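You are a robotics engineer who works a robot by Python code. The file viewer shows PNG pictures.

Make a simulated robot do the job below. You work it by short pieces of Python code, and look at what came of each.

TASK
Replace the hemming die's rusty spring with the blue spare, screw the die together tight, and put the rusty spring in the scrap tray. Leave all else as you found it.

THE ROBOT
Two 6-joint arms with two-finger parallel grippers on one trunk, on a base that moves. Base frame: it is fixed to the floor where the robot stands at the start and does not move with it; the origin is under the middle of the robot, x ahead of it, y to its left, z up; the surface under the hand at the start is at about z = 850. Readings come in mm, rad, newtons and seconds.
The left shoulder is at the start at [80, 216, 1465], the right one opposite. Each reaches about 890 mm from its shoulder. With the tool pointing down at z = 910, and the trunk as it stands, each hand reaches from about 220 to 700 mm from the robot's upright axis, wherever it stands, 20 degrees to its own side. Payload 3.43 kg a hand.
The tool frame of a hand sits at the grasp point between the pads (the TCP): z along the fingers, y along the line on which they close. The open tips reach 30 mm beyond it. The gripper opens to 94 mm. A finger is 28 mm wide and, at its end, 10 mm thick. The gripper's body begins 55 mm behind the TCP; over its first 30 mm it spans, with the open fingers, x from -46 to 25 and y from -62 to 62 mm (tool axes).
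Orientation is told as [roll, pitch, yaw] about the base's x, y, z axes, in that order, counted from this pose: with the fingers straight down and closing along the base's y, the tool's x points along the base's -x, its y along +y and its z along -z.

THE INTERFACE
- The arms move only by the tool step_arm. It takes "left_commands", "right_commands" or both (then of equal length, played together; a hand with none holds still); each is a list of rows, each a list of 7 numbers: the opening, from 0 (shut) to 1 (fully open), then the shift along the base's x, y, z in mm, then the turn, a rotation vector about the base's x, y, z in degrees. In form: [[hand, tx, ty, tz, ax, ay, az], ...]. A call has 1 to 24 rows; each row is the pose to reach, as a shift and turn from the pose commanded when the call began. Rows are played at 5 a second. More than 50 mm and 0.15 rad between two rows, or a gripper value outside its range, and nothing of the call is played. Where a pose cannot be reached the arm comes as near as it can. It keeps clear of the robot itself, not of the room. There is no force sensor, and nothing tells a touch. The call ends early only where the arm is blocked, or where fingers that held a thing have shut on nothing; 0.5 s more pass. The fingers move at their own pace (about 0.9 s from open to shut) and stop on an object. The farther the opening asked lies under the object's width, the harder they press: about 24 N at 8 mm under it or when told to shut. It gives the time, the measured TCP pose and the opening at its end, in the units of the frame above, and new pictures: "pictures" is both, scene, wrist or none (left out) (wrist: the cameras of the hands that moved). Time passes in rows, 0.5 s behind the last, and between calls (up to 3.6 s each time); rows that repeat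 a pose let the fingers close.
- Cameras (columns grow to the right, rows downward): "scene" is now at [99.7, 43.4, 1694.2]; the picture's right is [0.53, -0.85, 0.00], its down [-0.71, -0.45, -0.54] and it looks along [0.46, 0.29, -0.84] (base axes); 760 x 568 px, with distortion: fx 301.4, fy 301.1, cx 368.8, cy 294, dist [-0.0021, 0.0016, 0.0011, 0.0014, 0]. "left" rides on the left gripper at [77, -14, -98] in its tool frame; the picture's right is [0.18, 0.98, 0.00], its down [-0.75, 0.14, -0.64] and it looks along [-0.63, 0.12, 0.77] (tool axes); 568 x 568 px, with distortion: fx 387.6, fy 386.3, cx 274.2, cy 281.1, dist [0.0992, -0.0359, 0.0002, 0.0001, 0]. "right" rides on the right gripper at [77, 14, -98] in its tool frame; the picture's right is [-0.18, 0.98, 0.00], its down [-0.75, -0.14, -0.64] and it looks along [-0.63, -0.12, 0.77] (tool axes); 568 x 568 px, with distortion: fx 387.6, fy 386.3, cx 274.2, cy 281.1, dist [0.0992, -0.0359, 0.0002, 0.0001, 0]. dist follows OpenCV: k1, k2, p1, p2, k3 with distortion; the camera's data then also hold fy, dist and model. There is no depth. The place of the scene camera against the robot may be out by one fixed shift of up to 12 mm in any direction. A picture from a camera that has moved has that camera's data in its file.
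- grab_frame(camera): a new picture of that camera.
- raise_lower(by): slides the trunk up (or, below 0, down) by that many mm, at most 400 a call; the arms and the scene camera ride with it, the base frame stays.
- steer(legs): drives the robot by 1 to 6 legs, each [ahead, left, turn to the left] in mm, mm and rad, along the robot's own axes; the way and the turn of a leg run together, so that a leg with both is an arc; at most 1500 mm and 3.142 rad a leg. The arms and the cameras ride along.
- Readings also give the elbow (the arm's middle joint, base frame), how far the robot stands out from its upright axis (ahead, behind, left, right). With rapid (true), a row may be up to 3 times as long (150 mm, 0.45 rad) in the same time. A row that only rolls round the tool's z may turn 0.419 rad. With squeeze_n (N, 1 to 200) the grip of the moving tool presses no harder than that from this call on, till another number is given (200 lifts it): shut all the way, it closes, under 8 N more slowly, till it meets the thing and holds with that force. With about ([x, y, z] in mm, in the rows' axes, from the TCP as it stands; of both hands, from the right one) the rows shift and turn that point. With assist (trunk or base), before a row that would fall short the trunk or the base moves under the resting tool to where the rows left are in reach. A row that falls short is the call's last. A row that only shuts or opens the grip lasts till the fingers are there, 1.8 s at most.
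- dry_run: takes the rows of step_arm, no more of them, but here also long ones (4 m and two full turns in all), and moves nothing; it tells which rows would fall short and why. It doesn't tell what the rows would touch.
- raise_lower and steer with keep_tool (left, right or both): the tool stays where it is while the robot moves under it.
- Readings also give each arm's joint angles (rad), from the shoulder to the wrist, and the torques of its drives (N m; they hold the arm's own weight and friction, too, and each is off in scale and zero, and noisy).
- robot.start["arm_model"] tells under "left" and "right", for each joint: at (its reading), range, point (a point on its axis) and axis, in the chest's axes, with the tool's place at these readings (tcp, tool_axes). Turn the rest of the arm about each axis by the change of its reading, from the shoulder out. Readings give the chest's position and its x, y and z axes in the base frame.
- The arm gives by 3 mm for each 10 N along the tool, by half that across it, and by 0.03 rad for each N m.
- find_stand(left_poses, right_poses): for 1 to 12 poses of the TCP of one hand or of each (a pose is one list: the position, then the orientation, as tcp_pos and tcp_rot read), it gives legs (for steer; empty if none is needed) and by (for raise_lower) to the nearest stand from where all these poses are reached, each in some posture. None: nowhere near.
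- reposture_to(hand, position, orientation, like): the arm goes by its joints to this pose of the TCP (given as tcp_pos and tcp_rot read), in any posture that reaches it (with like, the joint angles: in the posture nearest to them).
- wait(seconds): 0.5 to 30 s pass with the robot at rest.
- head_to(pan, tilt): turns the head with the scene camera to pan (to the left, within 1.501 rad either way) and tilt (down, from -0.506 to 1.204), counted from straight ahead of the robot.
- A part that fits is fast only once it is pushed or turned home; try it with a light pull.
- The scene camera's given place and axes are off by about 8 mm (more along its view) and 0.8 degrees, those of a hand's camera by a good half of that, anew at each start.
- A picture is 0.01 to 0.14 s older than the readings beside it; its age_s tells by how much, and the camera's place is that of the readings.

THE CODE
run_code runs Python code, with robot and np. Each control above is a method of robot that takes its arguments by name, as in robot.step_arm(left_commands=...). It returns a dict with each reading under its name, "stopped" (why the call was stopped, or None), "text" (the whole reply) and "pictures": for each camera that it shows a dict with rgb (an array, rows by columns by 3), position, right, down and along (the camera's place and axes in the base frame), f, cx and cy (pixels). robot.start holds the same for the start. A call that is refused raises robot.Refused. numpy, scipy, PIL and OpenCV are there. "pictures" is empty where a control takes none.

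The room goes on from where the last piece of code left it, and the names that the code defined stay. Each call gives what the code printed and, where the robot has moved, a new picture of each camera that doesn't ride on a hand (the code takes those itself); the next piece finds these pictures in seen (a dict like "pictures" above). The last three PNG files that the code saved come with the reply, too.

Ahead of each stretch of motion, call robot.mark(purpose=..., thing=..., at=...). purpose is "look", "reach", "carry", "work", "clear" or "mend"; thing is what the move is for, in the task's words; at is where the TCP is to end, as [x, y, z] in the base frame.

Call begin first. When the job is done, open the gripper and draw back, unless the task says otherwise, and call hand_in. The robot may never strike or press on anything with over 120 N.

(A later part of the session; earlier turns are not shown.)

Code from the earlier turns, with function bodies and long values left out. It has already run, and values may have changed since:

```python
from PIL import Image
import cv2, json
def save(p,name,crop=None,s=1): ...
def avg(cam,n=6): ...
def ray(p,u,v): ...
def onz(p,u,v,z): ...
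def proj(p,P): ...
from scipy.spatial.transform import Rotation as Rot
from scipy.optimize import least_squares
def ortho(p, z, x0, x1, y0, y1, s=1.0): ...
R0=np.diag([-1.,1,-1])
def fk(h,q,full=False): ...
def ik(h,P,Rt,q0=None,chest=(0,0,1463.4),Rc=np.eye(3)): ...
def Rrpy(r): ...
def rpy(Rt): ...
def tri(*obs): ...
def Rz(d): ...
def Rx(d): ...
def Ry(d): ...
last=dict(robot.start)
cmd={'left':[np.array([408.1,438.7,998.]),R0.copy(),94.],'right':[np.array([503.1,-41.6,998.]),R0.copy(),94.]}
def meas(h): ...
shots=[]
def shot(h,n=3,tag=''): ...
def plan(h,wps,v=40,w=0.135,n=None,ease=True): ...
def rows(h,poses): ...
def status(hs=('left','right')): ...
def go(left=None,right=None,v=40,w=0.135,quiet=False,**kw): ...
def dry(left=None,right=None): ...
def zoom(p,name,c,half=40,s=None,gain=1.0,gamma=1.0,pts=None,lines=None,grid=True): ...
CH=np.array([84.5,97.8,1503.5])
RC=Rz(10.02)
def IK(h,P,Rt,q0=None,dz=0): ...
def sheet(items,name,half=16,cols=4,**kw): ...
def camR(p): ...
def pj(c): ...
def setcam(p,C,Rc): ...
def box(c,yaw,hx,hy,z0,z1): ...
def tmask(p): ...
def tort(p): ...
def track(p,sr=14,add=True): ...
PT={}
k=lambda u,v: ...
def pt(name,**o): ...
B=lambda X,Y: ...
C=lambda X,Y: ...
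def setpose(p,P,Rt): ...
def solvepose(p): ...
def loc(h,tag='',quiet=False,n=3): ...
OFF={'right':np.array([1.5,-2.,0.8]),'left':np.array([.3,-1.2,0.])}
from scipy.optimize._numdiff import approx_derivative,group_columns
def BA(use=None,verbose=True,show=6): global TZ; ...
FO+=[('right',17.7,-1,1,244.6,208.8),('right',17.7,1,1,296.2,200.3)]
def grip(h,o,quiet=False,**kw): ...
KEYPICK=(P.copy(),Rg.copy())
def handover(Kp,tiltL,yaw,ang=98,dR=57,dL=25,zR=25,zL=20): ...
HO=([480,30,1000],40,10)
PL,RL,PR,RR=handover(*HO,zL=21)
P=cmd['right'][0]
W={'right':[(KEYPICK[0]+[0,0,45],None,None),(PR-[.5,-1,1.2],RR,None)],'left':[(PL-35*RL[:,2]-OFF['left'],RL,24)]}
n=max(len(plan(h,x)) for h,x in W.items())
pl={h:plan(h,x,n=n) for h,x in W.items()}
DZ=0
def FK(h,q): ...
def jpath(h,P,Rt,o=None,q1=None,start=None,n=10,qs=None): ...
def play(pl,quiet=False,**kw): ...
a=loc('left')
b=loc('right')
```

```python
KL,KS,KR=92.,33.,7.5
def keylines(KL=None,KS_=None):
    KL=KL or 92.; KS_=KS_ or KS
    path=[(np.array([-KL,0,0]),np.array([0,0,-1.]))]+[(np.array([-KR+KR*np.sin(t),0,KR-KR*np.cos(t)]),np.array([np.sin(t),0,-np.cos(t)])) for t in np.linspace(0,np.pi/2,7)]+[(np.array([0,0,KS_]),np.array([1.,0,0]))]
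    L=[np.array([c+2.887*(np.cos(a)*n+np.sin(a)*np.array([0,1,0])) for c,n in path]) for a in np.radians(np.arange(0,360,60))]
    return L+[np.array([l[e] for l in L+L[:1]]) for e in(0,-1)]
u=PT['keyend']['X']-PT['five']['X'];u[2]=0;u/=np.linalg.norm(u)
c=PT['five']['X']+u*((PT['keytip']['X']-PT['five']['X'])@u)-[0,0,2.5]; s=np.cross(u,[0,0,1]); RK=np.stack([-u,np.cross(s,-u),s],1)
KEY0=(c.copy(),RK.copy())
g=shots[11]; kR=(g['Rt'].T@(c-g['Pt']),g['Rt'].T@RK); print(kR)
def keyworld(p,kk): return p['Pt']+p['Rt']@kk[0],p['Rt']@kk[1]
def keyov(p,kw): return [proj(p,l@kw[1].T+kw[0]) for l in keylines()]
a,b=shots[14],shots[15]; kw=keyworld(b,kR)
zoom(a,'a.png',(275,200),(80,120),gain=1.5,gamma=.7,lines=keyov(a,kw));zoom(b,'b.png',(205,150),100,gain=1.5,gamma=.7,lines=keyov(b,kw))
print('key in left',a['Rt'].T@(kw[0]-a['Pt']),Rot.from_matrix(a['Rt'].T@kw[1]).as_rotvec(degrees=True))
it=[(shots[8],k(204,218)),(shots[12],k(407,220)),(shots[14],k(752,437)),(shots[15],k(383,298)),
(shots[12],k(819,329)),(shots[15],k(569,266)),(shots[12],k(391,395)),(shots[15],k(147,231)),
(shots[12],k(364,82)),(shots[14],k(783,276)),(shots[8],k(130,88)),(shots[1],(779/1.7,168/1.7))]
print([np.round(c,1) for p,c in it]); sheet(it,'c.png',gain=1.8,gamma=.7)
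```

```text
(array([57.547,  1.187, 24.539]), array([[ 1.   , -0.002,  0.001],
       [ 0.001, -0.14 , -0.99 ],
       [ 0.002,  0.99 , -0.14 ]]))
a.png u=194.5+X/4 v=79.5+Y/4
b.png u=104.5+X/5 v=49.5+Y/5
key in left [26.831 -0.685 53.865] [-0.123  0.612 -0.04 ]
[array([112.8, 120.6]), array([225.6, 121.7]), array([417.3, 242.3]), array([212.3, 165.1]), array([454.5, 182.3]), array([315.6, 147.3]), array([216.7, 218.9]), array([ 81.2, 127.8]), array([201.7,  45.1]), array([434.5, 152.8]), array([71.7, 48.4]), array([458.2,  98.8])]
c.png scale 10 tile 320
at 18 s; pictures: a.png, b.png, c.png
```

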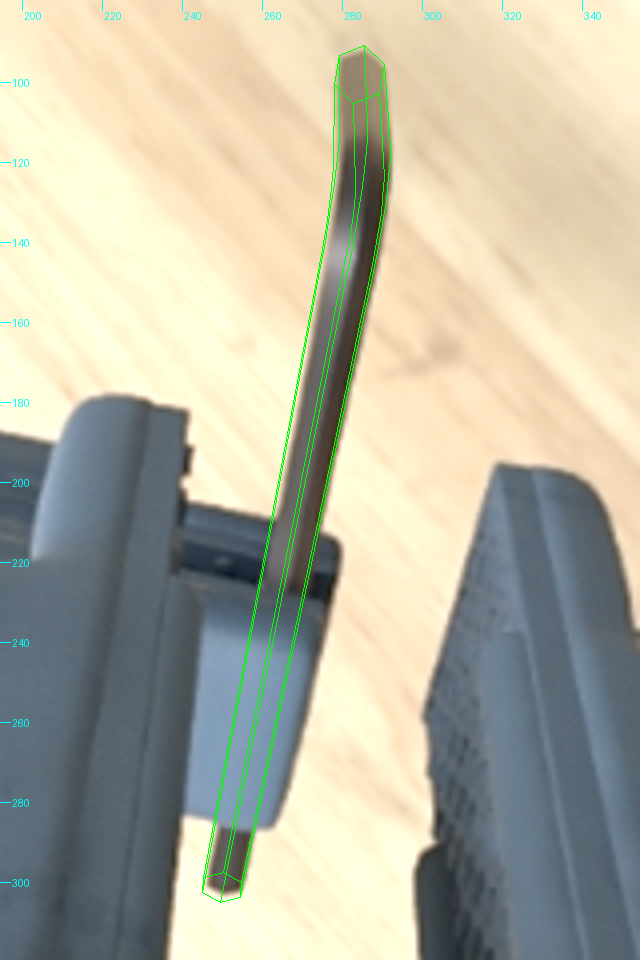

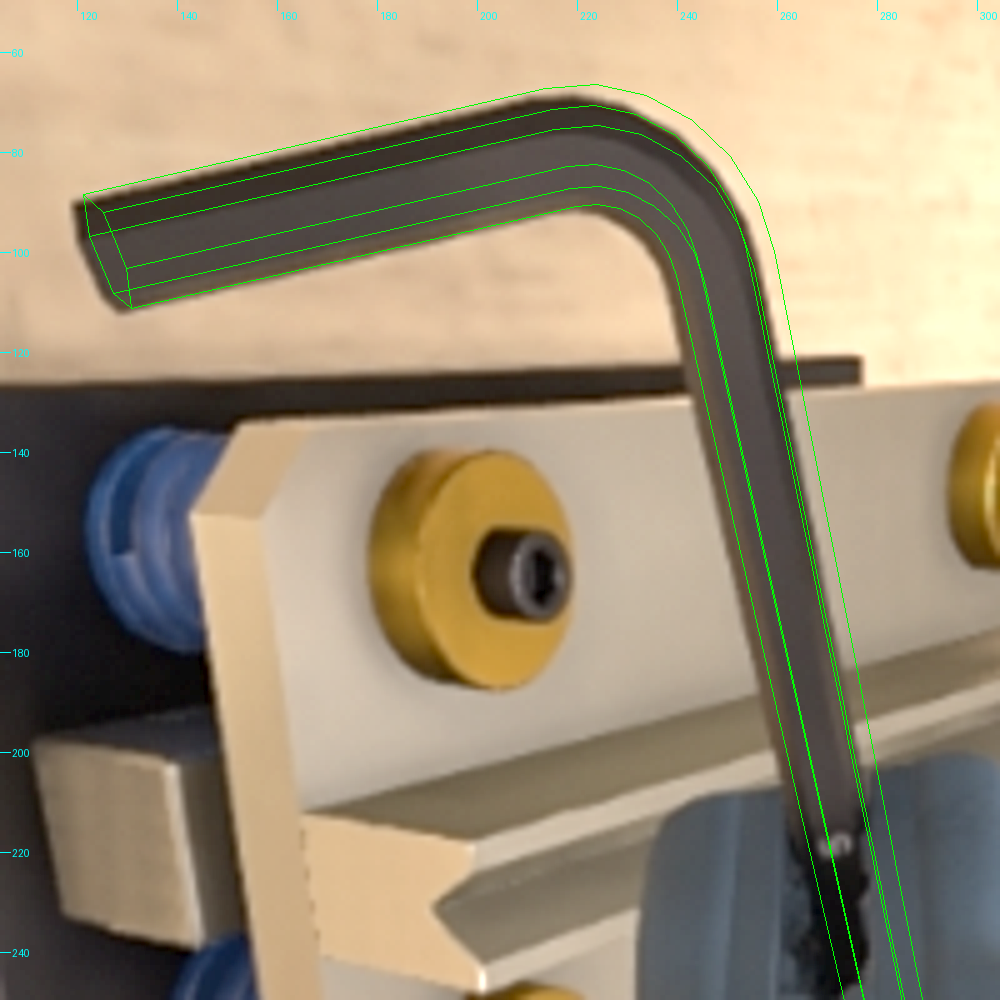

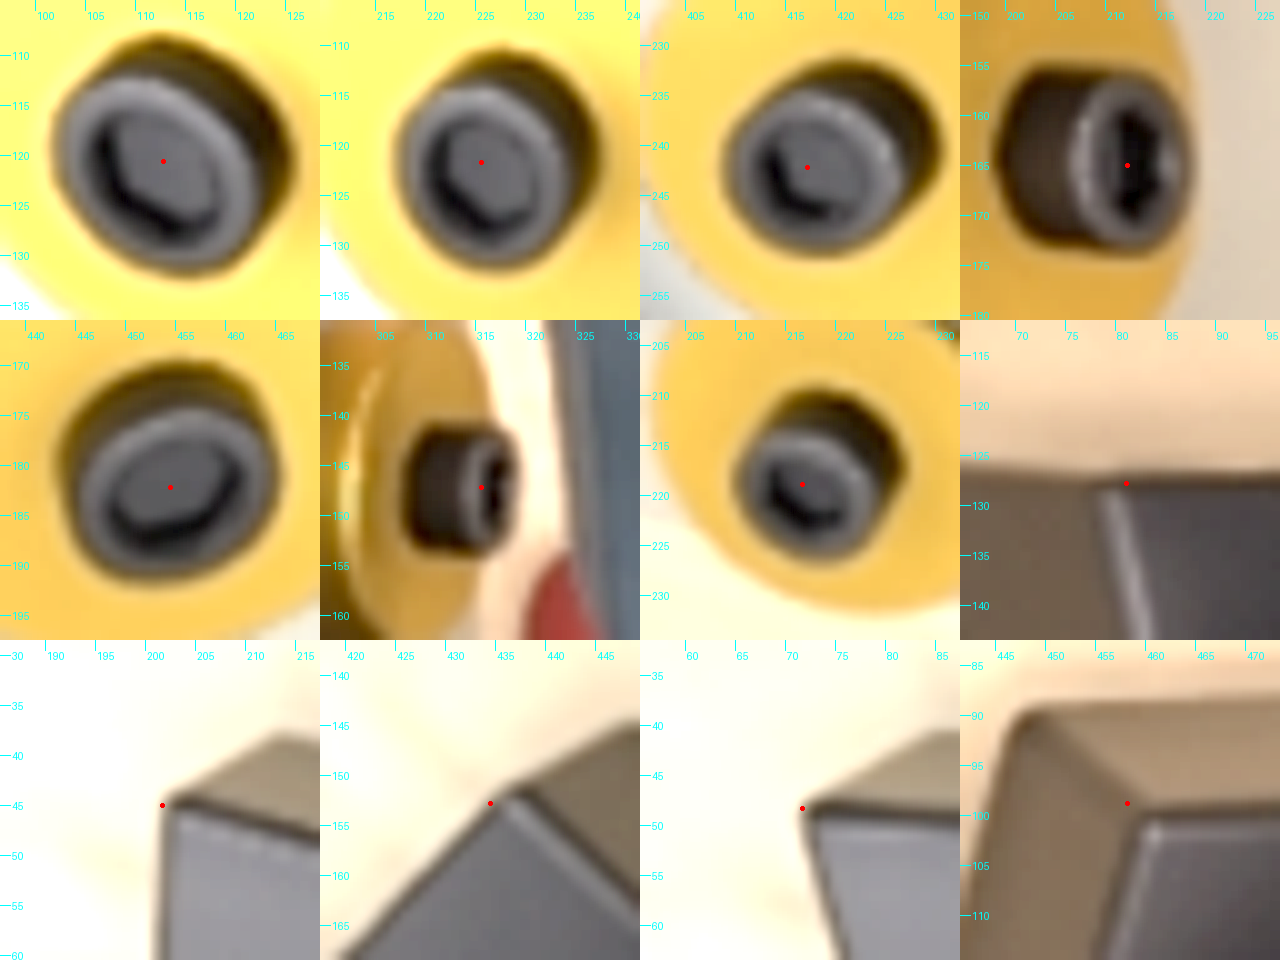

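```python
pt('FR',s8=(112.2,121.8),s12=(225.4,122.9),s14=(417.5,242.7),s15=(212.8,164.9))
pt('FL',s12=(455.1,183.1),s15=(316.6,147.8))
pt('baseFR',s15=(79.5,127.5),s12=(202.3,44.8),s14=(436.5,152.3),s8=(72.3,48.8),s1=(460.2,100.7))
FO+=[('left',25.3,-1,1,194.5+189/4,79.5+410/4),('left',25.3,1,1,194.5+496/4,79.5+463/4)]
P=cmd['left'][0]+RL@[0.6,-.6,32.7]
robot.mark(purpose='reach',thing='hex key',at=P.round().tolist())
go(left=[(P,RL@Ry(.5),16)],v=15)
grip('left',0)
a=loc('left');b=loc('right');save(a,'l.png',s=1.8);save(b,'r.png',s=1.8)
```

```text
FR [524.2  88.5 929. ] [0.14, 0.2, 0.31, 0.19]
FL [544.2 206.4 928.9] [0.28, 0.23, 0.23, 0.28]
baseFR [501.7  57.7 871. ] [0.62, 0.28, 0.4, 0.11, 0.75]
left P [ 502.5   49.2 1018.1] err [ 1.3 -0.5 -0.1] rerr [ 0.1  -0.2   0.18] open 16.2 q [-0.565, 0.077, 0.0, 1.705, 0.585, -1.398, 0.576] tq [-0.04, 9.79, 0.18, 7.5, 0.66, 0.32, 0.0]
t 19.0 chest [83.9, 97.4, 1505.1]
left P [ 502.6   49.3 1017.6] err [ 1.4 -0.4 -0.6] rerr [ 0.27 -0.17  0.18] open 4.0 q [-0.565, 0.077, 0.0, 1.703, 0.583, -1.398, 0.576] tq [-0.76, 10.77, 0.27, 7.4, 0.66, 0.4, -0.03]
t 19.7 chest [84.0, 97.4, 1505.1]
shot 16 left (85, 0.06) true [ 501.95   49.05 1017.08] vs cmd [ 0.74 -0.68 -1.15] [ 0.45 -0.13  0.33] | read [0.7 0.2 0.5] [-0.1 -0.   0.5]
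shot 17 right (7, 0.05) true [ 539.48   19.24 1012.14] vs cmd [-0.33  0.22 -0.61] [ 0.39  0.25 -0.1 ] | read [1.2 0.6 0.9] [ 0.3  0.9 -0.3]
at 20 s; pictures: scene, l.png, r.png
```

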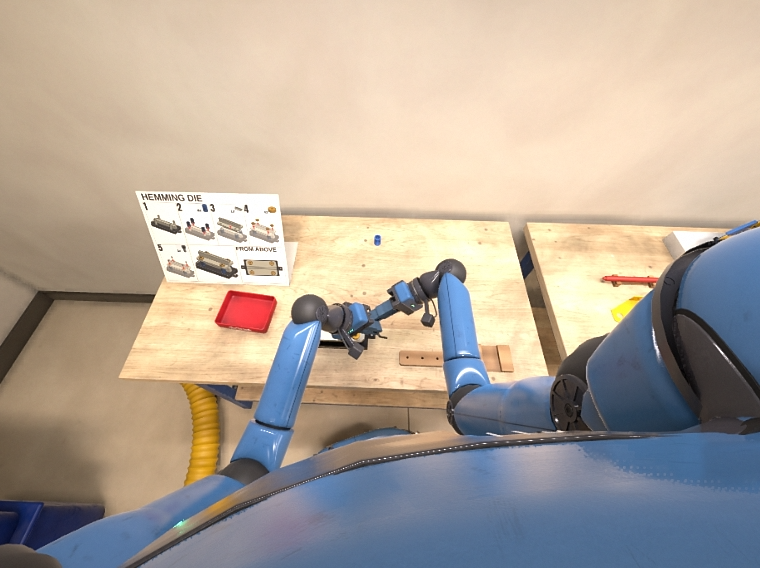

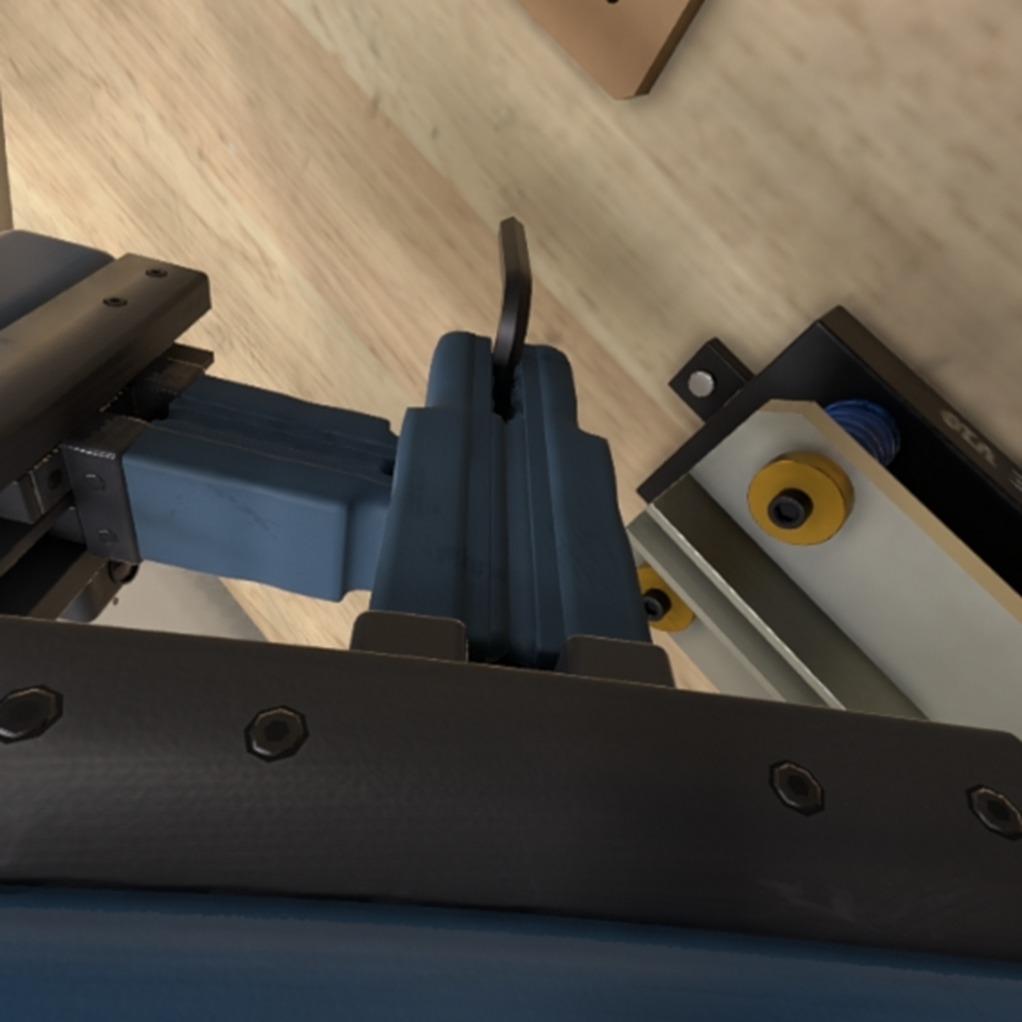

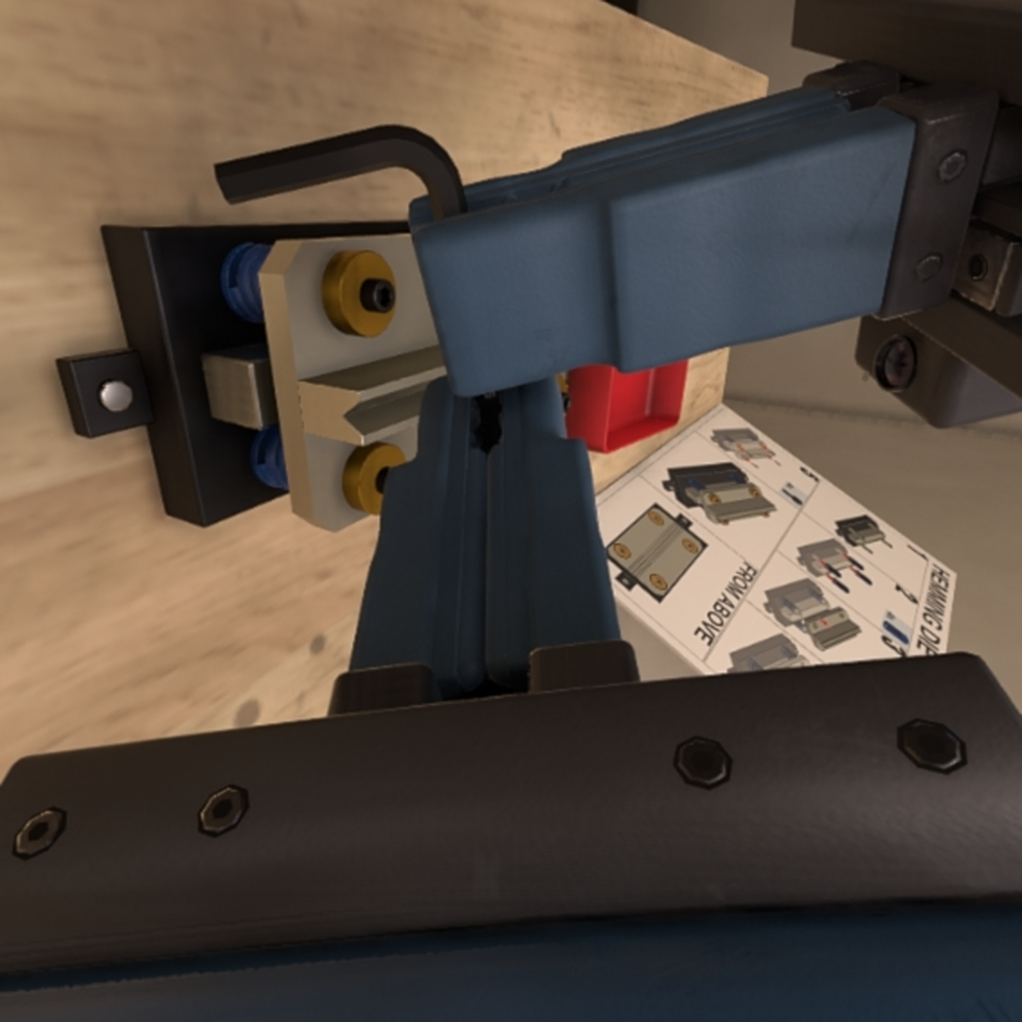

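```python
pt('FR',s16=k(788,511)); pt('BR',s12=(216.8,220.2),s16=k(653,606))
KM=np.array([[387.6,0,274.2],[0,386.3,281.1],[0,0,1.]]); DM=np.array([0.0992,-0.0359,0.0002,0.0001,0])
def hexd(x,y,ph):  # corners at angle ph
    return np.max([abs(x*np.cos(a)+y*np.sin(a)) for a in np.radians(ph+np.array([30,90,150]))],0)
def headprep(p,X,rad=8.5,ss=3):
    c=proj(p,X)[0]; hw=int(rad*470/np.linalg.norm(X-p['position']))+5; u0,v0=int(c[0])-hw,int(c[1])-hw
    u0=max(0,min(u0,568-2*hw)); v0=max(0,min(v0,568-2*hw))
    g=(np.arange(2*hw*ss)+.5)/ss-.5; U,V=np.meshgrid(u0+g,v0+g)
    n=cv2.undistortPoints(np.stack([U,V],-1).reshape(-1,1,2),KM,DM).reshape(*U.shape,2); d=np.dstack([n,np.ones(U.shape)])@camR(p).T
    return dict(p=p,sl=d[...,:2]/-d[...,2:],im=p['rgb'][v0:v0+2*hw,u0:u0+2*hw].astype(float),ss=ss,o=(u0,v0))
def headlayers(H,X,ph,af=2.6,dep=3.3,bl=.6):
    C=H['p']['position']; sl=H['sl']; q=C[:2]+sl*(C[2]-X[2])-X[:2]; sm=lambda d:np.clip(.5-d/.16,0,1)
    r=np.hypot(q[...,0],q[...,1]); top=sm(r-4.85); flat=sm(r-4.2)
    t=np.clip(-(q*sl).sum(-1)/(sl*sl).sum(-1),.5,6)[...,None]; side=sm(np.linalg.norm(q+sl*t,axis=-1)-5)
    hx=sm(hexd(q[...,0],q[...,1],ph)-af); q2=q+sl*dep; fl=sm(hexd(q2[...,0],q2[...,1],ph)-af)*hx
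    rim=top-flat; bg=(1-side)*(1-top)
    Ls=[bg,side*(1-top),rim,flat*(1-hx),hx-fl,fl,rim*q[...,0]/5,rim*q[...,1]/5,bg*q[...,0]/8,bg*q[...,1]/8]
    n=H['im'].shape[0]; dn=lambda a:cv2.resize(cv2.GaussianBlur(a,(0,0),bl*H['ss']),(n,n),interpolation=cv2.INTER_AREA)
    return np.stack([dn(l) for l in Ls],-1),dn(np.linalg.norm(q+sl*t,axis=-1)),dn(r)
def fithead(p,X,ph=None,af=2.6,dep=3.3,bl=.6,mask=None):
    X=np.array(X,float); H=headprep(p,X); Y=H['im']
    def res(X,ph,m,full=False):
        A=headlayers(H,X,ph,af,dep,bl)[0]; w=m[m>0][:,None]; co=np.linalg.lstsq(A[m>0]*w,Y[m>0]*w,rcond=None)[0]
        if full: return A@co
        return ((A[m>0]@co-Y[m>0])*w).ravel()
    for it in range(2):
        _,rs,r=headlayers(H,X,0); m=(rs<6.8)*np.where(r<3.8,3.,1.)
        if mask is not None: m=m*mask[H['o'][1]:H['o'][1]+len(m),H['o'][0]:H['o'][0]+len(m)]
        if it==0:
            s=least_squares(lambda x:res(X+[x[0],x[1],0],ph or 0,(m>0)*1.),[.01,.01],diff_step=None,x_scale=.1,jac=lambda x:approx_derivative(lambda x:res(X+[x[0],x[1],0],ph or 0,(m>0)*1.),x,abs_step=.03,method='2-point'),max_nfev=12); X[:2]+=s.x
        else:
            if ph is None: ph=min(range(0,60,6),key=lambda a:(res(X,a,m)**2).sum())
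            f=lambda x:res(X+[x[0],x[1],0],ph+20*x[2],m)
            s=least_squares(f,[.01,.01,.01],jac=lambda x:approx_derivative(f,x,abs_step=.03,method='2-point'),max_nfev=20); X[:2]+=s.x[:2]; ph=ph+20*s.x[2]
    vis=np.hstack([Y,res(X,ph,m,True)]); vis=cv2.resize((np.clip(vis/255*1.6,0,1)**.7*255).astype(np.uint8),(400,200),interpolation=cv2.INTER_CUBIC)
    return dict(X=X,ph=ph%60,uv=proj(p,X)[0],rms=np.sqrt((s.fun**2).mean()),vis=vis)
def vsheet(V,name,cols=3):
    V=V+[np.zeros_like(V[0])]*(-len(V)%cols); Image.fromarray(np.vstack([np.hstack(V[i:i+cols]) for i in range(0,len(V),cols)])).save(name)
for af in(2.5,2.7,2.9,3.1):
  print(af,[ (dep,round(np.mean([fithead(shots[i],PT['FR']['X'],af=af,dep=dep)['rms'] for i in(8,12,16)]),2)) for dep in(2.5,3.3,4,5)])
V=[]
for n_,ii in dict(FR=(8,12,14,16),FL=(2,6,8,12),BL=(6,8),BR=(12,)).items():
    for i in ii:
        f=fithead(shots[i],onz(shots[i],*PT[n_]['obs'][i],929) if i in PT[n_]['obs'] else PT[n_]['X'],af=2.8); print(n_,i,f['X'].round(2),round(f['ph'],1),round(f['rms'],1)); V.append(f['vis'])
vsheet(V,'a.png')
```

```text
FR [524.1  88.4 928.8] [0.25, 0.31, 0.24, 0.26, 0.56]
BR [584.6  78.  926. ] [0.72, 0.72]
2.5 [(2.5, np.float64(12.58)), (3.3, np.float64(11.4)), (4, np.float64(11.49)), (5, np.float64(12.95))]
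2.7 [(2.5, np.float64(13.33)), (3.3, np.float64(11.6)), (4, np.float64(11.01)), (5, np.float64(11.93))]
2.9 [(2.5, np.float64(14.65)), (3.3, np.float64(12.65)), (4, np.float64(11.59)), (5, np.float64(11.71))]
3.1 [(2.5, np.float64(16.41)), (3.3, np.float64(14.31)), (4, np.float64(12.96)), (5, np.float64(12.36))]
FR 8 [524.75  88.32 929.  ] 43.0 13.8
FR 12 [524.91  88.7  929.  ] 55.0 13.3
FR 14 [524.5   88.36 929.  ] 46.0 11.0
FR 16 [524.3   88.32 929.  ] 53.5 9.3
FL 2 [544.75 206.3  929.  ] 59.3 12.8
FL 6 [544.98 206.3  928.86] 58.1 10.8
FL 8 [544.47 206.55 929.  ] 58.0 9.3
FL 12 [544.68 206.47 929.  ] 59.0 10.5
BL 6 [604.35 196.19 928.27] 18.8 13.0
BL 8 [603.3  196.57 929.  ] 57.5 9.4
BR 12 [583.7   78.56 929.  ] 52.3 10.3
at 20 s; pictures: a.png
```

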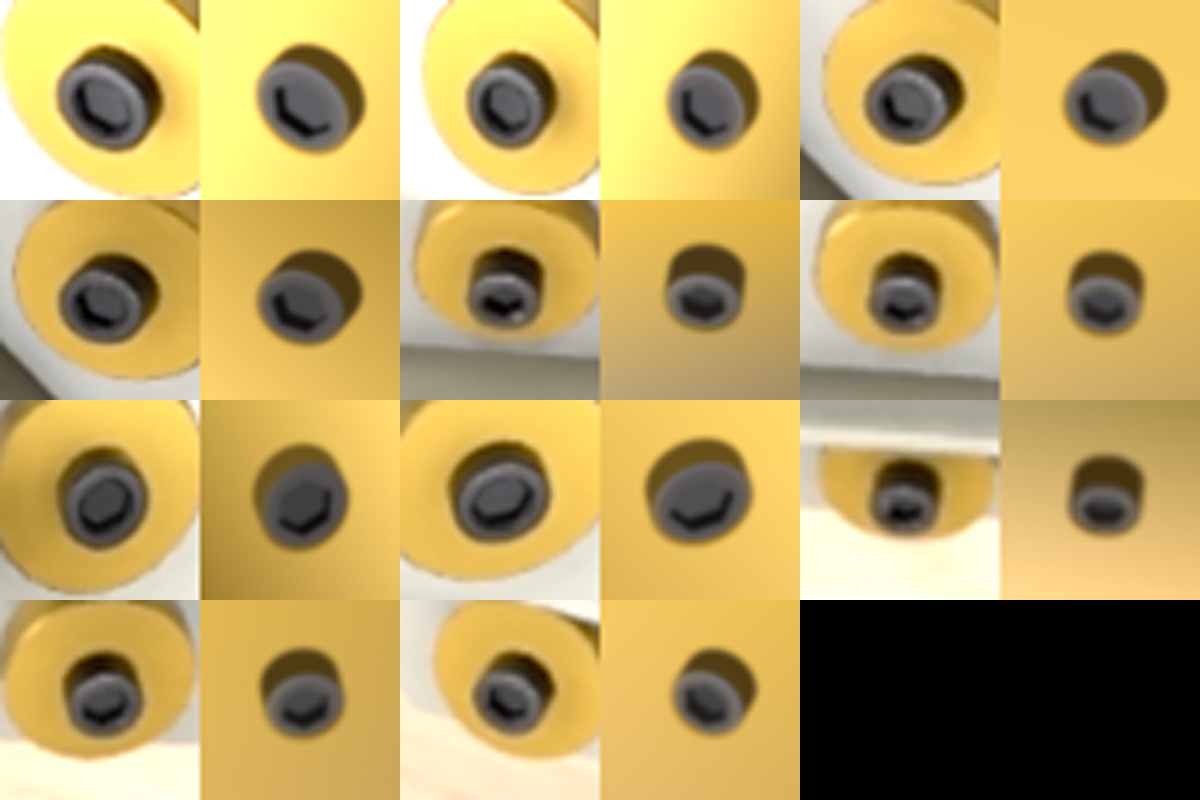

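```python
HS=dict(R=4.9,H=5.8,rf=4.3,rc=3.3,af=2.55,dep=3.3,cd=.5,bl=.6)
def headlayers(H,X,ph,S):
    C=H['p']['position']; sl=H['sl']; q=C[:2]+sl*(C[2]-X[2])-X[:2]; sm=lambda d:np.clip(.5-d/.16,0,1); nr=lambda a:np.hypot(a[...,0],a[...,1])
    r=nr(q); ch=S['R']-S['rf']; flat=sm(r-S['rf']); top=np.maximum(sm(nr(q+sl*ch)-S['R']),flat)
    t=np.clip(-(q*sl).sum(-1)/(sl*sl).sum(-1),ch,S['H'])[...,None]; rs=nr(q+sl*t); side=sm(rs-S['R'])
    cs=sm(r-S['rc']); q1=q+sl*S['cd']; hx=sm(hexd(q1[...,0],q1[...,1],ph)-S['af'])*cs; q2=q+sl*S['dep']; fl=sm(hexd(q2[...,0],q2[...,1],ph)-S['af'])*hx
    rim=top-flat; bg=(1-side)*(1-top); cone=cs-hx
    Ls=[bg,side*(1-top),rim,flat-cs,cone,hx-fl,fl,rim*q[...,0]/5,rim*q[...,1]/5,bg*q[...,0]/8,bg*q[...,1]/8,cone*q[...,0]/3,cone*q[...,1]/3]
    n=H['im'].shape[0]; dn=lambda a:cv2.resize(cv2.GaussianBlur(a,(15,15),S['bl']*H['ss']),(n,n),interpolation=cv2.INTER_AREA)
    return np.stack([dn(l) for l in Ls],-1),dn(rs),dn(r)
def headres(H,X,ph,m,S,full=False):
    A=headlayers(H,X,ph,S)[0]; Y=(H['im']/255)**GAM; g=np.maximum(H['im'].mean(2),25)/255
    w=(m/g**(GAM-1)*255/GAM)[m>0][:,None]; co=np.linalg.lstsq(A[m>0]*w,Y[m>0]*w,rcond=None)[0]
    if full: return np.clip(A@co,0,1)**(1/GAM)*255
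    return ((A[m>0]@co-Y[m>0])*w).ravel()
GAM=1.0
def lsq(f,x0,st=.03,n=15): return least_squares(f,np.array(x0,float),jac=lambda x:approx_derivative(f,x,abs_step=st,method='3-point'),max_nfev=n,method='lm')
def hmask(H,X,mask=None):
    _,rs,r=headlayers(H,X,0,HS); m=(rs<6.5)*np.where(r<3.6,4.,1.)
    if mask is not None: m=m*mask[H['o'][1]:H['o'][1]+len(m),H['o'][0]:H['o'][0]+len(m)]
    return m
def fithead(p,X,ph=None,mask=None):
    X=np.array(X,float); H=headprep(p,X)
    m=(hmask(H,X,mask)>0)*1.; s=lsq(lambda x:headres(H,X+[x[0],x[1],0],ph or 0,m,HS),[.01,.01]); X[:2]+=s.x
    m=hmask(H,X,mask)
    if ph is None: ph=min(range(0,60,6),key=lambda a:(headres(H,X,a,m,HS)**2).sum())
    s=lsq(lambda x:headres(H,X+[x[0],x[1],0],ph+40*x[2],m,HS),[.01,.01,.01]); X[:2]+=s.x[:2]; ph=ph+40*s.x[2]
    vis=np.hstack([H['im'],headres(H,X,ph,m,HS,True)]); vis=cv2.resize((np.clip(vis/255*1.6,0,1)**.7*255).astype(np.uint8),(400,200),interpolation=cv2.INTER_CUBIC)
    return dict(X=X,ph=ph%60,uv=proj(p,X)[0],rms=np.sqrt((s.fun**2).mean()),vis=vis,H=H,m=m)
cases=[(n_,i) for n_,ii in dict(FR=(8,12,14,16),FL=(2,6,8,12),BL=(6,8),BR=(12,)).items() for i in ii]
HS0=dict(HS)
for GAM in(1.0,2.2):
  HS=dict(HS0)
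  for it in range(3):
    F=[fithead(shots[i],onz(shots[i],*PT[n_]['obs'][i],929) if i in PT[n_]['obs'] else PT[n_]['X']) for n_,i in cases]
    ks_=list(HS); s=lsq(lambda x:np.concatenate([headres(f['H'],f['X'],f['ph'],f['m'],dict(zip(ks_,x))) for f in F[:8]]),list(HS.values()),n=8); HS=dict(zip(ks_,s.x))
  print(GAM,{a:round(float(b),2) for a,b in HS.items()})
  for c,f in zip(cases,F): print(c,f['X'].round(2),round(f['ph'],1),round(f['rms'],1))
  vsheet([f['vis'] for f in F],'a%d.png'%GAM); globals()['HS%d'%GAM]=dict(HS)
```

```text
1.0 {'R': 4.7, 'H': 6.15, 'rf': 4.07, 'rc': 3.27, 'af': 2.51, 'dep': 3.18, 'cd': 0.88, 'bl': 0.69}
('FR', 8) [524.73  88.24 929.  ] 51.1 8.8
('FR', 12) [524.87  88.65 929.  ] 49.3 9.1
('FR', 14) [524.59  88.34 929.  ] 50.3 6.3
('FR', 16) [524.46  88.4  929.  ] 51.8 5.4
('FL', 2) [545.06 206.36 929.  ] 52.7 8.9
('FL', 6) [545.14 206.27 928.86] 53.1 7.7
('FL', 8) [544.52 206.73 929.  ] 51.5 6.1
('FL', 12) [544.71 206.59 929.  ] 51.8 5.7
('BL', 6) [604.84 196.22 928.27] 42.8 9.9
('BL', 8) [603.53 196.7  929.  ] 52.1 5.5
('BR', 12) [583.85  78.58 929.  ] 53.2 5.4
2.2 {'R': 4.89, 'H': 6.13, 'rf': 4.54, 'rc': 3.33, 'af': 2.47, 'dep': 3.53, 'cd': 0.86, 'bl': 0.6}
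('FR', 8) [524.7  88.3 929. ] 49.6 10.7
('FR', 12) [524.86  88.68 929.  ] 47.6 10.4
('FR', 14) [524.54  88.36 929.  ] 50.9 6.0
('FR', 16) [524.41  88.38 929.  ] 49.9 5.0
('FL', 2) [545.   206.42 929.  ] 52.8 8.4
('FL', 6) [545.02 206.35 928.86] 49.5 8.2
('FL', 8) [544.55 206.71 929.  ] 51.8 7.0
('FL', 12) [544.71 206.58 929.  ] 52.5 6.3
('BL', 6) [604.8  196.14 928.27] 53.9 8.4
('BL', 8) [603.46 196.68 929.  ] 48.7 5.7
('BR', 12) [583.78  78.63 929.  ] 51.2 5.8
at 20 s; pictures: a1.png, a2.png
```

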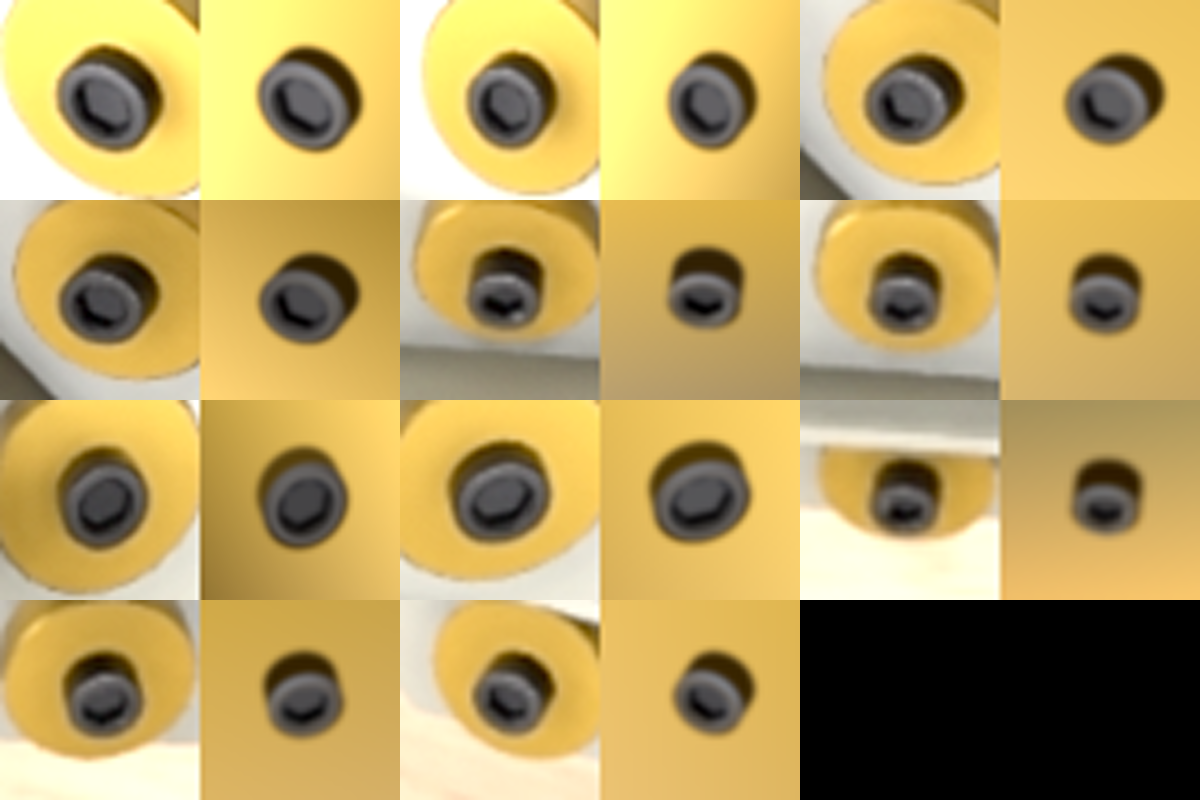

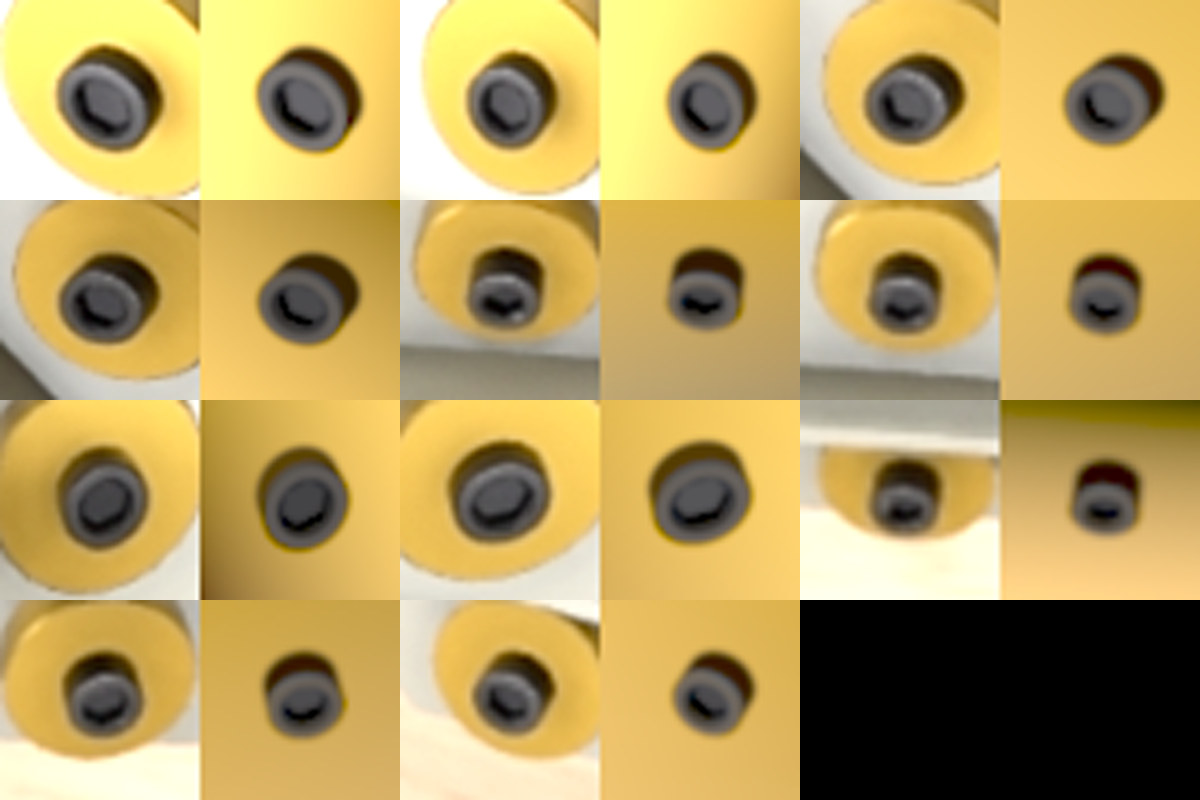

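```python
GAM=1.0; HS=dict(HS1)
for n_,i in cases:
    if (n_,i)!=('BL',6):
        f=fithead(shots[i],onz(shots[i],*PT[n_]['obs'][i],929) if i in PT[n_]['obs'] else PT[n_]['X'],51); PT[n_]['obs'][i]=f['uv']
PT['BL']['obs'].pop(2); PT['BR']['obs'].pop(16)
BA(show=8)
print({n_:PT[n_]['X'].round(2) for n_ in('FR','FL')},np.linalg.norm(PT['FR']['X']-PT['FL']['X']))
ZH=(PT['FR']['X'][2]+PT['FL']['X'][2])/2
d=PT['FL']['X']-PT['FR']['X']; DY=np.degrees(np.arctan2(d[1],d[0]))-90; DC=(PT['FL']['X']+PT['FR']['X'])/2+Rz(DY)@[30,0,0]
SC={n_:DC+Rz(DY)@[sx*30,sy*60,0] for n_,sx,sy in(('FR',-1,-1),('FL',-1,1),('BR',1,-1),('BL',1,1))}
print(DY,SC,onz(shots[8],*PT['BL']['obs'][8],ZH),onz(shots[12],*PT['BR']['obs'][12],ZH))
kR=(kR[0]+[-.2,-.8,0],kR[1]); a,b=shots[16],shots[17]; kw=keyworld(b,kR)
kL=(a['Rt'].T@(kw[0]-a['Pt']),a['Rt'].T@kw[1]); print(kL[0],Rot.from_matrix(kL[1]).as_rotvec(degrees=True))
HOPOSE={h:list(cmd[h]) for h in cmd}
robot.mark(purpose='clear',thing='hex key',at=[548,-35,1010])
grip('right',18,True)
go(right=[(cmd['right'][0]-28*RR[:,2],None,None),([548,-35,1010],None,50)],v=25,quiet=True)
TIP=kL[0]+kL[1]@[0,0,33]
Rt=Rz(DY)@R0; P=SC['FR']+[0,0,6]-Rt@TIP
robot.mark(purpose='carry',thing='hex key to the front right screw',at=P.round().tolist())
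go(left=[(P+[-10,-8,25],Rz(DY+3)@Rx(-6)@R0,None),(P-[.5,-1,-.5],Rt,None)],v=20)
a=loc('left');b=loc('right');save(a,'l.png',s=1.8);save(b,'r.png',s=1.8)
```

```text
it 3 nobs 1214 med err 0.02000617630733359 
mount [ -1.14    0.124   3.527  -0.283  -1.802  -0.162   5.26    0.585   1.327   0.369  -0.387   0.29  849.682  13.649   1.843] 
sd [0.235 0.178 0.286 0.212 0.222 0.18  0.22  0.169 0.29  0.177 0.182 0.195 0.305 0.112 0.153] 
rms d [0.56  0.532 0.367 0.129 0.127 0.171]
finger res [-0.1  0.6 -0.8 -0.6  0.7 -1.6 -0.6  0.7  0.3 -0.6  0.5  0.4 -0.9 -0.7 -0.5 -2.3  0.4 -0.5  0.7  0.2  0.5 -0.2 -1.3  1.4  1.   0.5  0.6  0.5 -0.5  0.5]
10 right [ 1.03  0.08 -0.71 -0.05  0.13 -0.08] vs cmd [-0.4 -0.7  2. ] [-0.1   0.15  0.06]
11 right [ 0.41  0.02  0.33  0.04 -0.12  0.01] vs cmd [ 0.7 -1.   1.5] [-0.07  0.06  0.01]
12 left [ 0.01  0.13  0.11  0.15 -0.    0.03] vs cmd [ 0.6 -0.6  0.8] [-0.22  0.12  0.2 ]
13 right [ 0.28  0.25 -0.17 -0.11  0.18  0.12] vs cmd [-0.   0.5 -0.1] [-0.01  0.04  0.02]
14 left [ 0.07  0.58 -0.24  0.19 -0.17  0.11] vs cmd [ 0.3 -0.9 -0.4] [ 0.14 -0.27 -0.09]
15 right [-0.44 -0.88  0.13  0.03  0.07  0.11] vs cmd [-0.2  0.3 -0.1] [ 0.52  0.28 -0.19]
16 left [-0.46  0.06  0.17 -0.01 -0.06 -0.15] vs cmd [ 0.6 -0.5 -0.5] [ 0.23 -0.16  0.15]
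17 right [-0.26 -0.77  0.18 -0.03  0.07 -0.05] vs cmd [ 0.2  0.2 -0.1] [ 0.44  0.21 -0.14]
{'FR': array([524.64,  88.64, 929.44]), 'FL': array([544.7 , 206.98, 929.55])} 120.03092931920744
-9.620252729489266 {'FR': array([524.644,  88.653, 929.497]), 'FL': array([544.698, 206.965, 929.497]), 'BR': array([583.8  ,  78.626, 929.497]), 'BL': array([603.854, 196.938, 929.497])} [603.838 196.954 929.497] [583.889  78.582 929.497]
[24.827 -0.277 23.132] [-0.234 -0.007  0.096]
left P [549.3  84.6 992.4] err [ 0.7 -1.   0.3] rerr [-0.13 -0.09 -0.12] open 4.0 q [-0.689, 0.374, 0.0, 1.367, 0.002, -1.737, 0.344] tq [-0.22, 14.91, -0.25, 6.88, 0.12, -0.02, -0.05]
t 23.9 chest [83.9, 97.4, 1505.1]
shot 18 left (76, 0.04) true [548.97  84.37 992.18] vs cmd [ 0.33 -1.27  0.05] [-0.06 -0.2  -0.22] | read [0.3 0.2 0.2] [ 0.9 -0.5 -1.4]
shot 19 right (19, 0.06) true [ 548.39  -34.45 1009.75] vs cmd [ 0.39  0.55 -0.25] [ 0.45  0.14 -0.29] | read [ 0.7  0.2 -0.4] [-0.7  0.3  0.5]
at 24 s; pictures: scene, l.png, r.png
```

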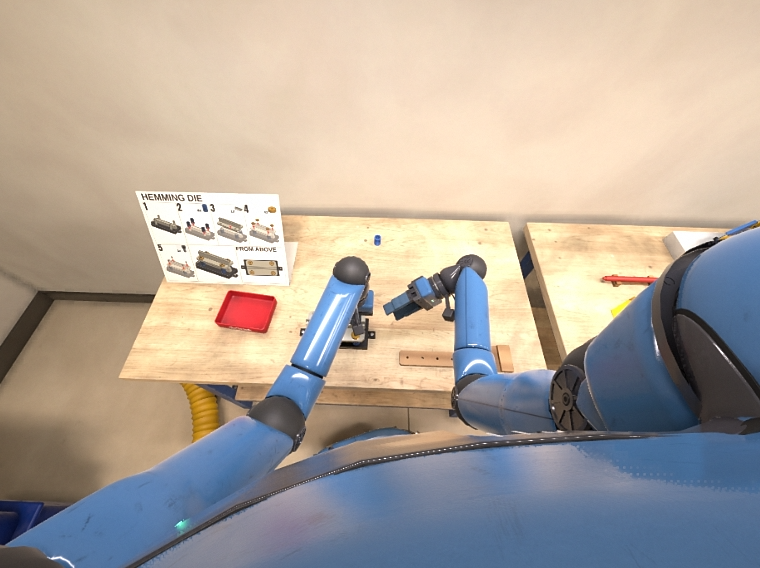

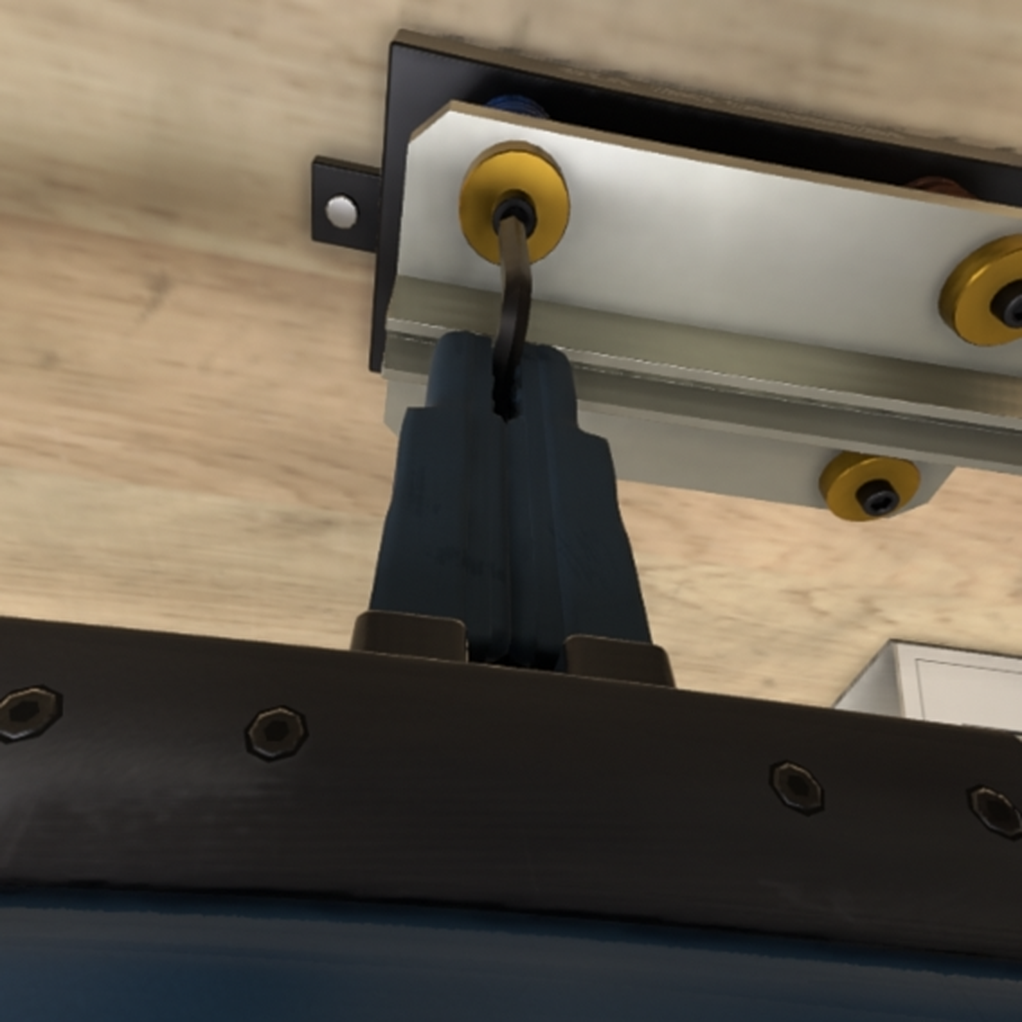

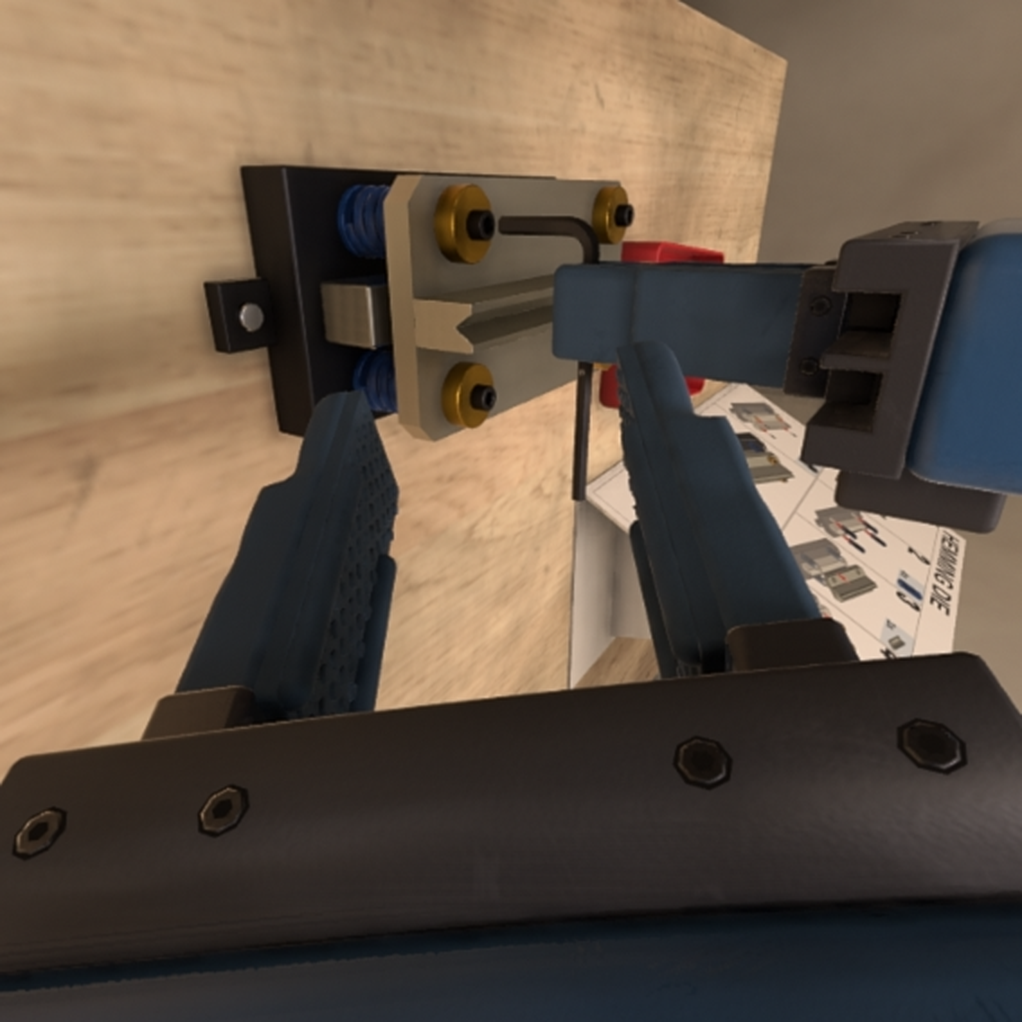

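```python
def circ(c,r,n=40): t=np.linspace(0,2*np.pi,n); return np.array(c)+np.stack([r*np.cos(t),r*np.sin(t),0*t],1)
def scov(p,X): return [proj(p,circ(X+[0,0,-.5],5)),proj(p,circ(X+[0,0,-6],13))]
def kview(a,b,X,name='a.png',ov=True):
    kw=keyworld(a,kL); tip=kw[0]+kw[1]@[0,0,33]
    ims=[zoom(p,None,proj(p,X+[0,0,dz])[0],hf,s=s,gain=1.5,gamma=.7,lines=(keyov(p,kw)+scov(p,X)) if o else None) for o in((1,0) if ov else (0,)) for p,dz,hf,s in((a,5,40,8),(b,12,40,8)) if p is not None]
    vsheet([np.asarray(i) for i in ims],name,2); print('tip-head',(tip-X).round(2))
kview(a,b,SC['FR'])
zoom(b,'b.png',(300,200),(60,100),gain=1.5,gamma=.7,lines=keyov(b,keyworld(a,kL)))
```

```text
tip-head [ 0.04 -0.24  6.46]
b.png u=239.5+X/5 v=99.5+Y/5
at 24 s; pictures: a.png, b.png
```

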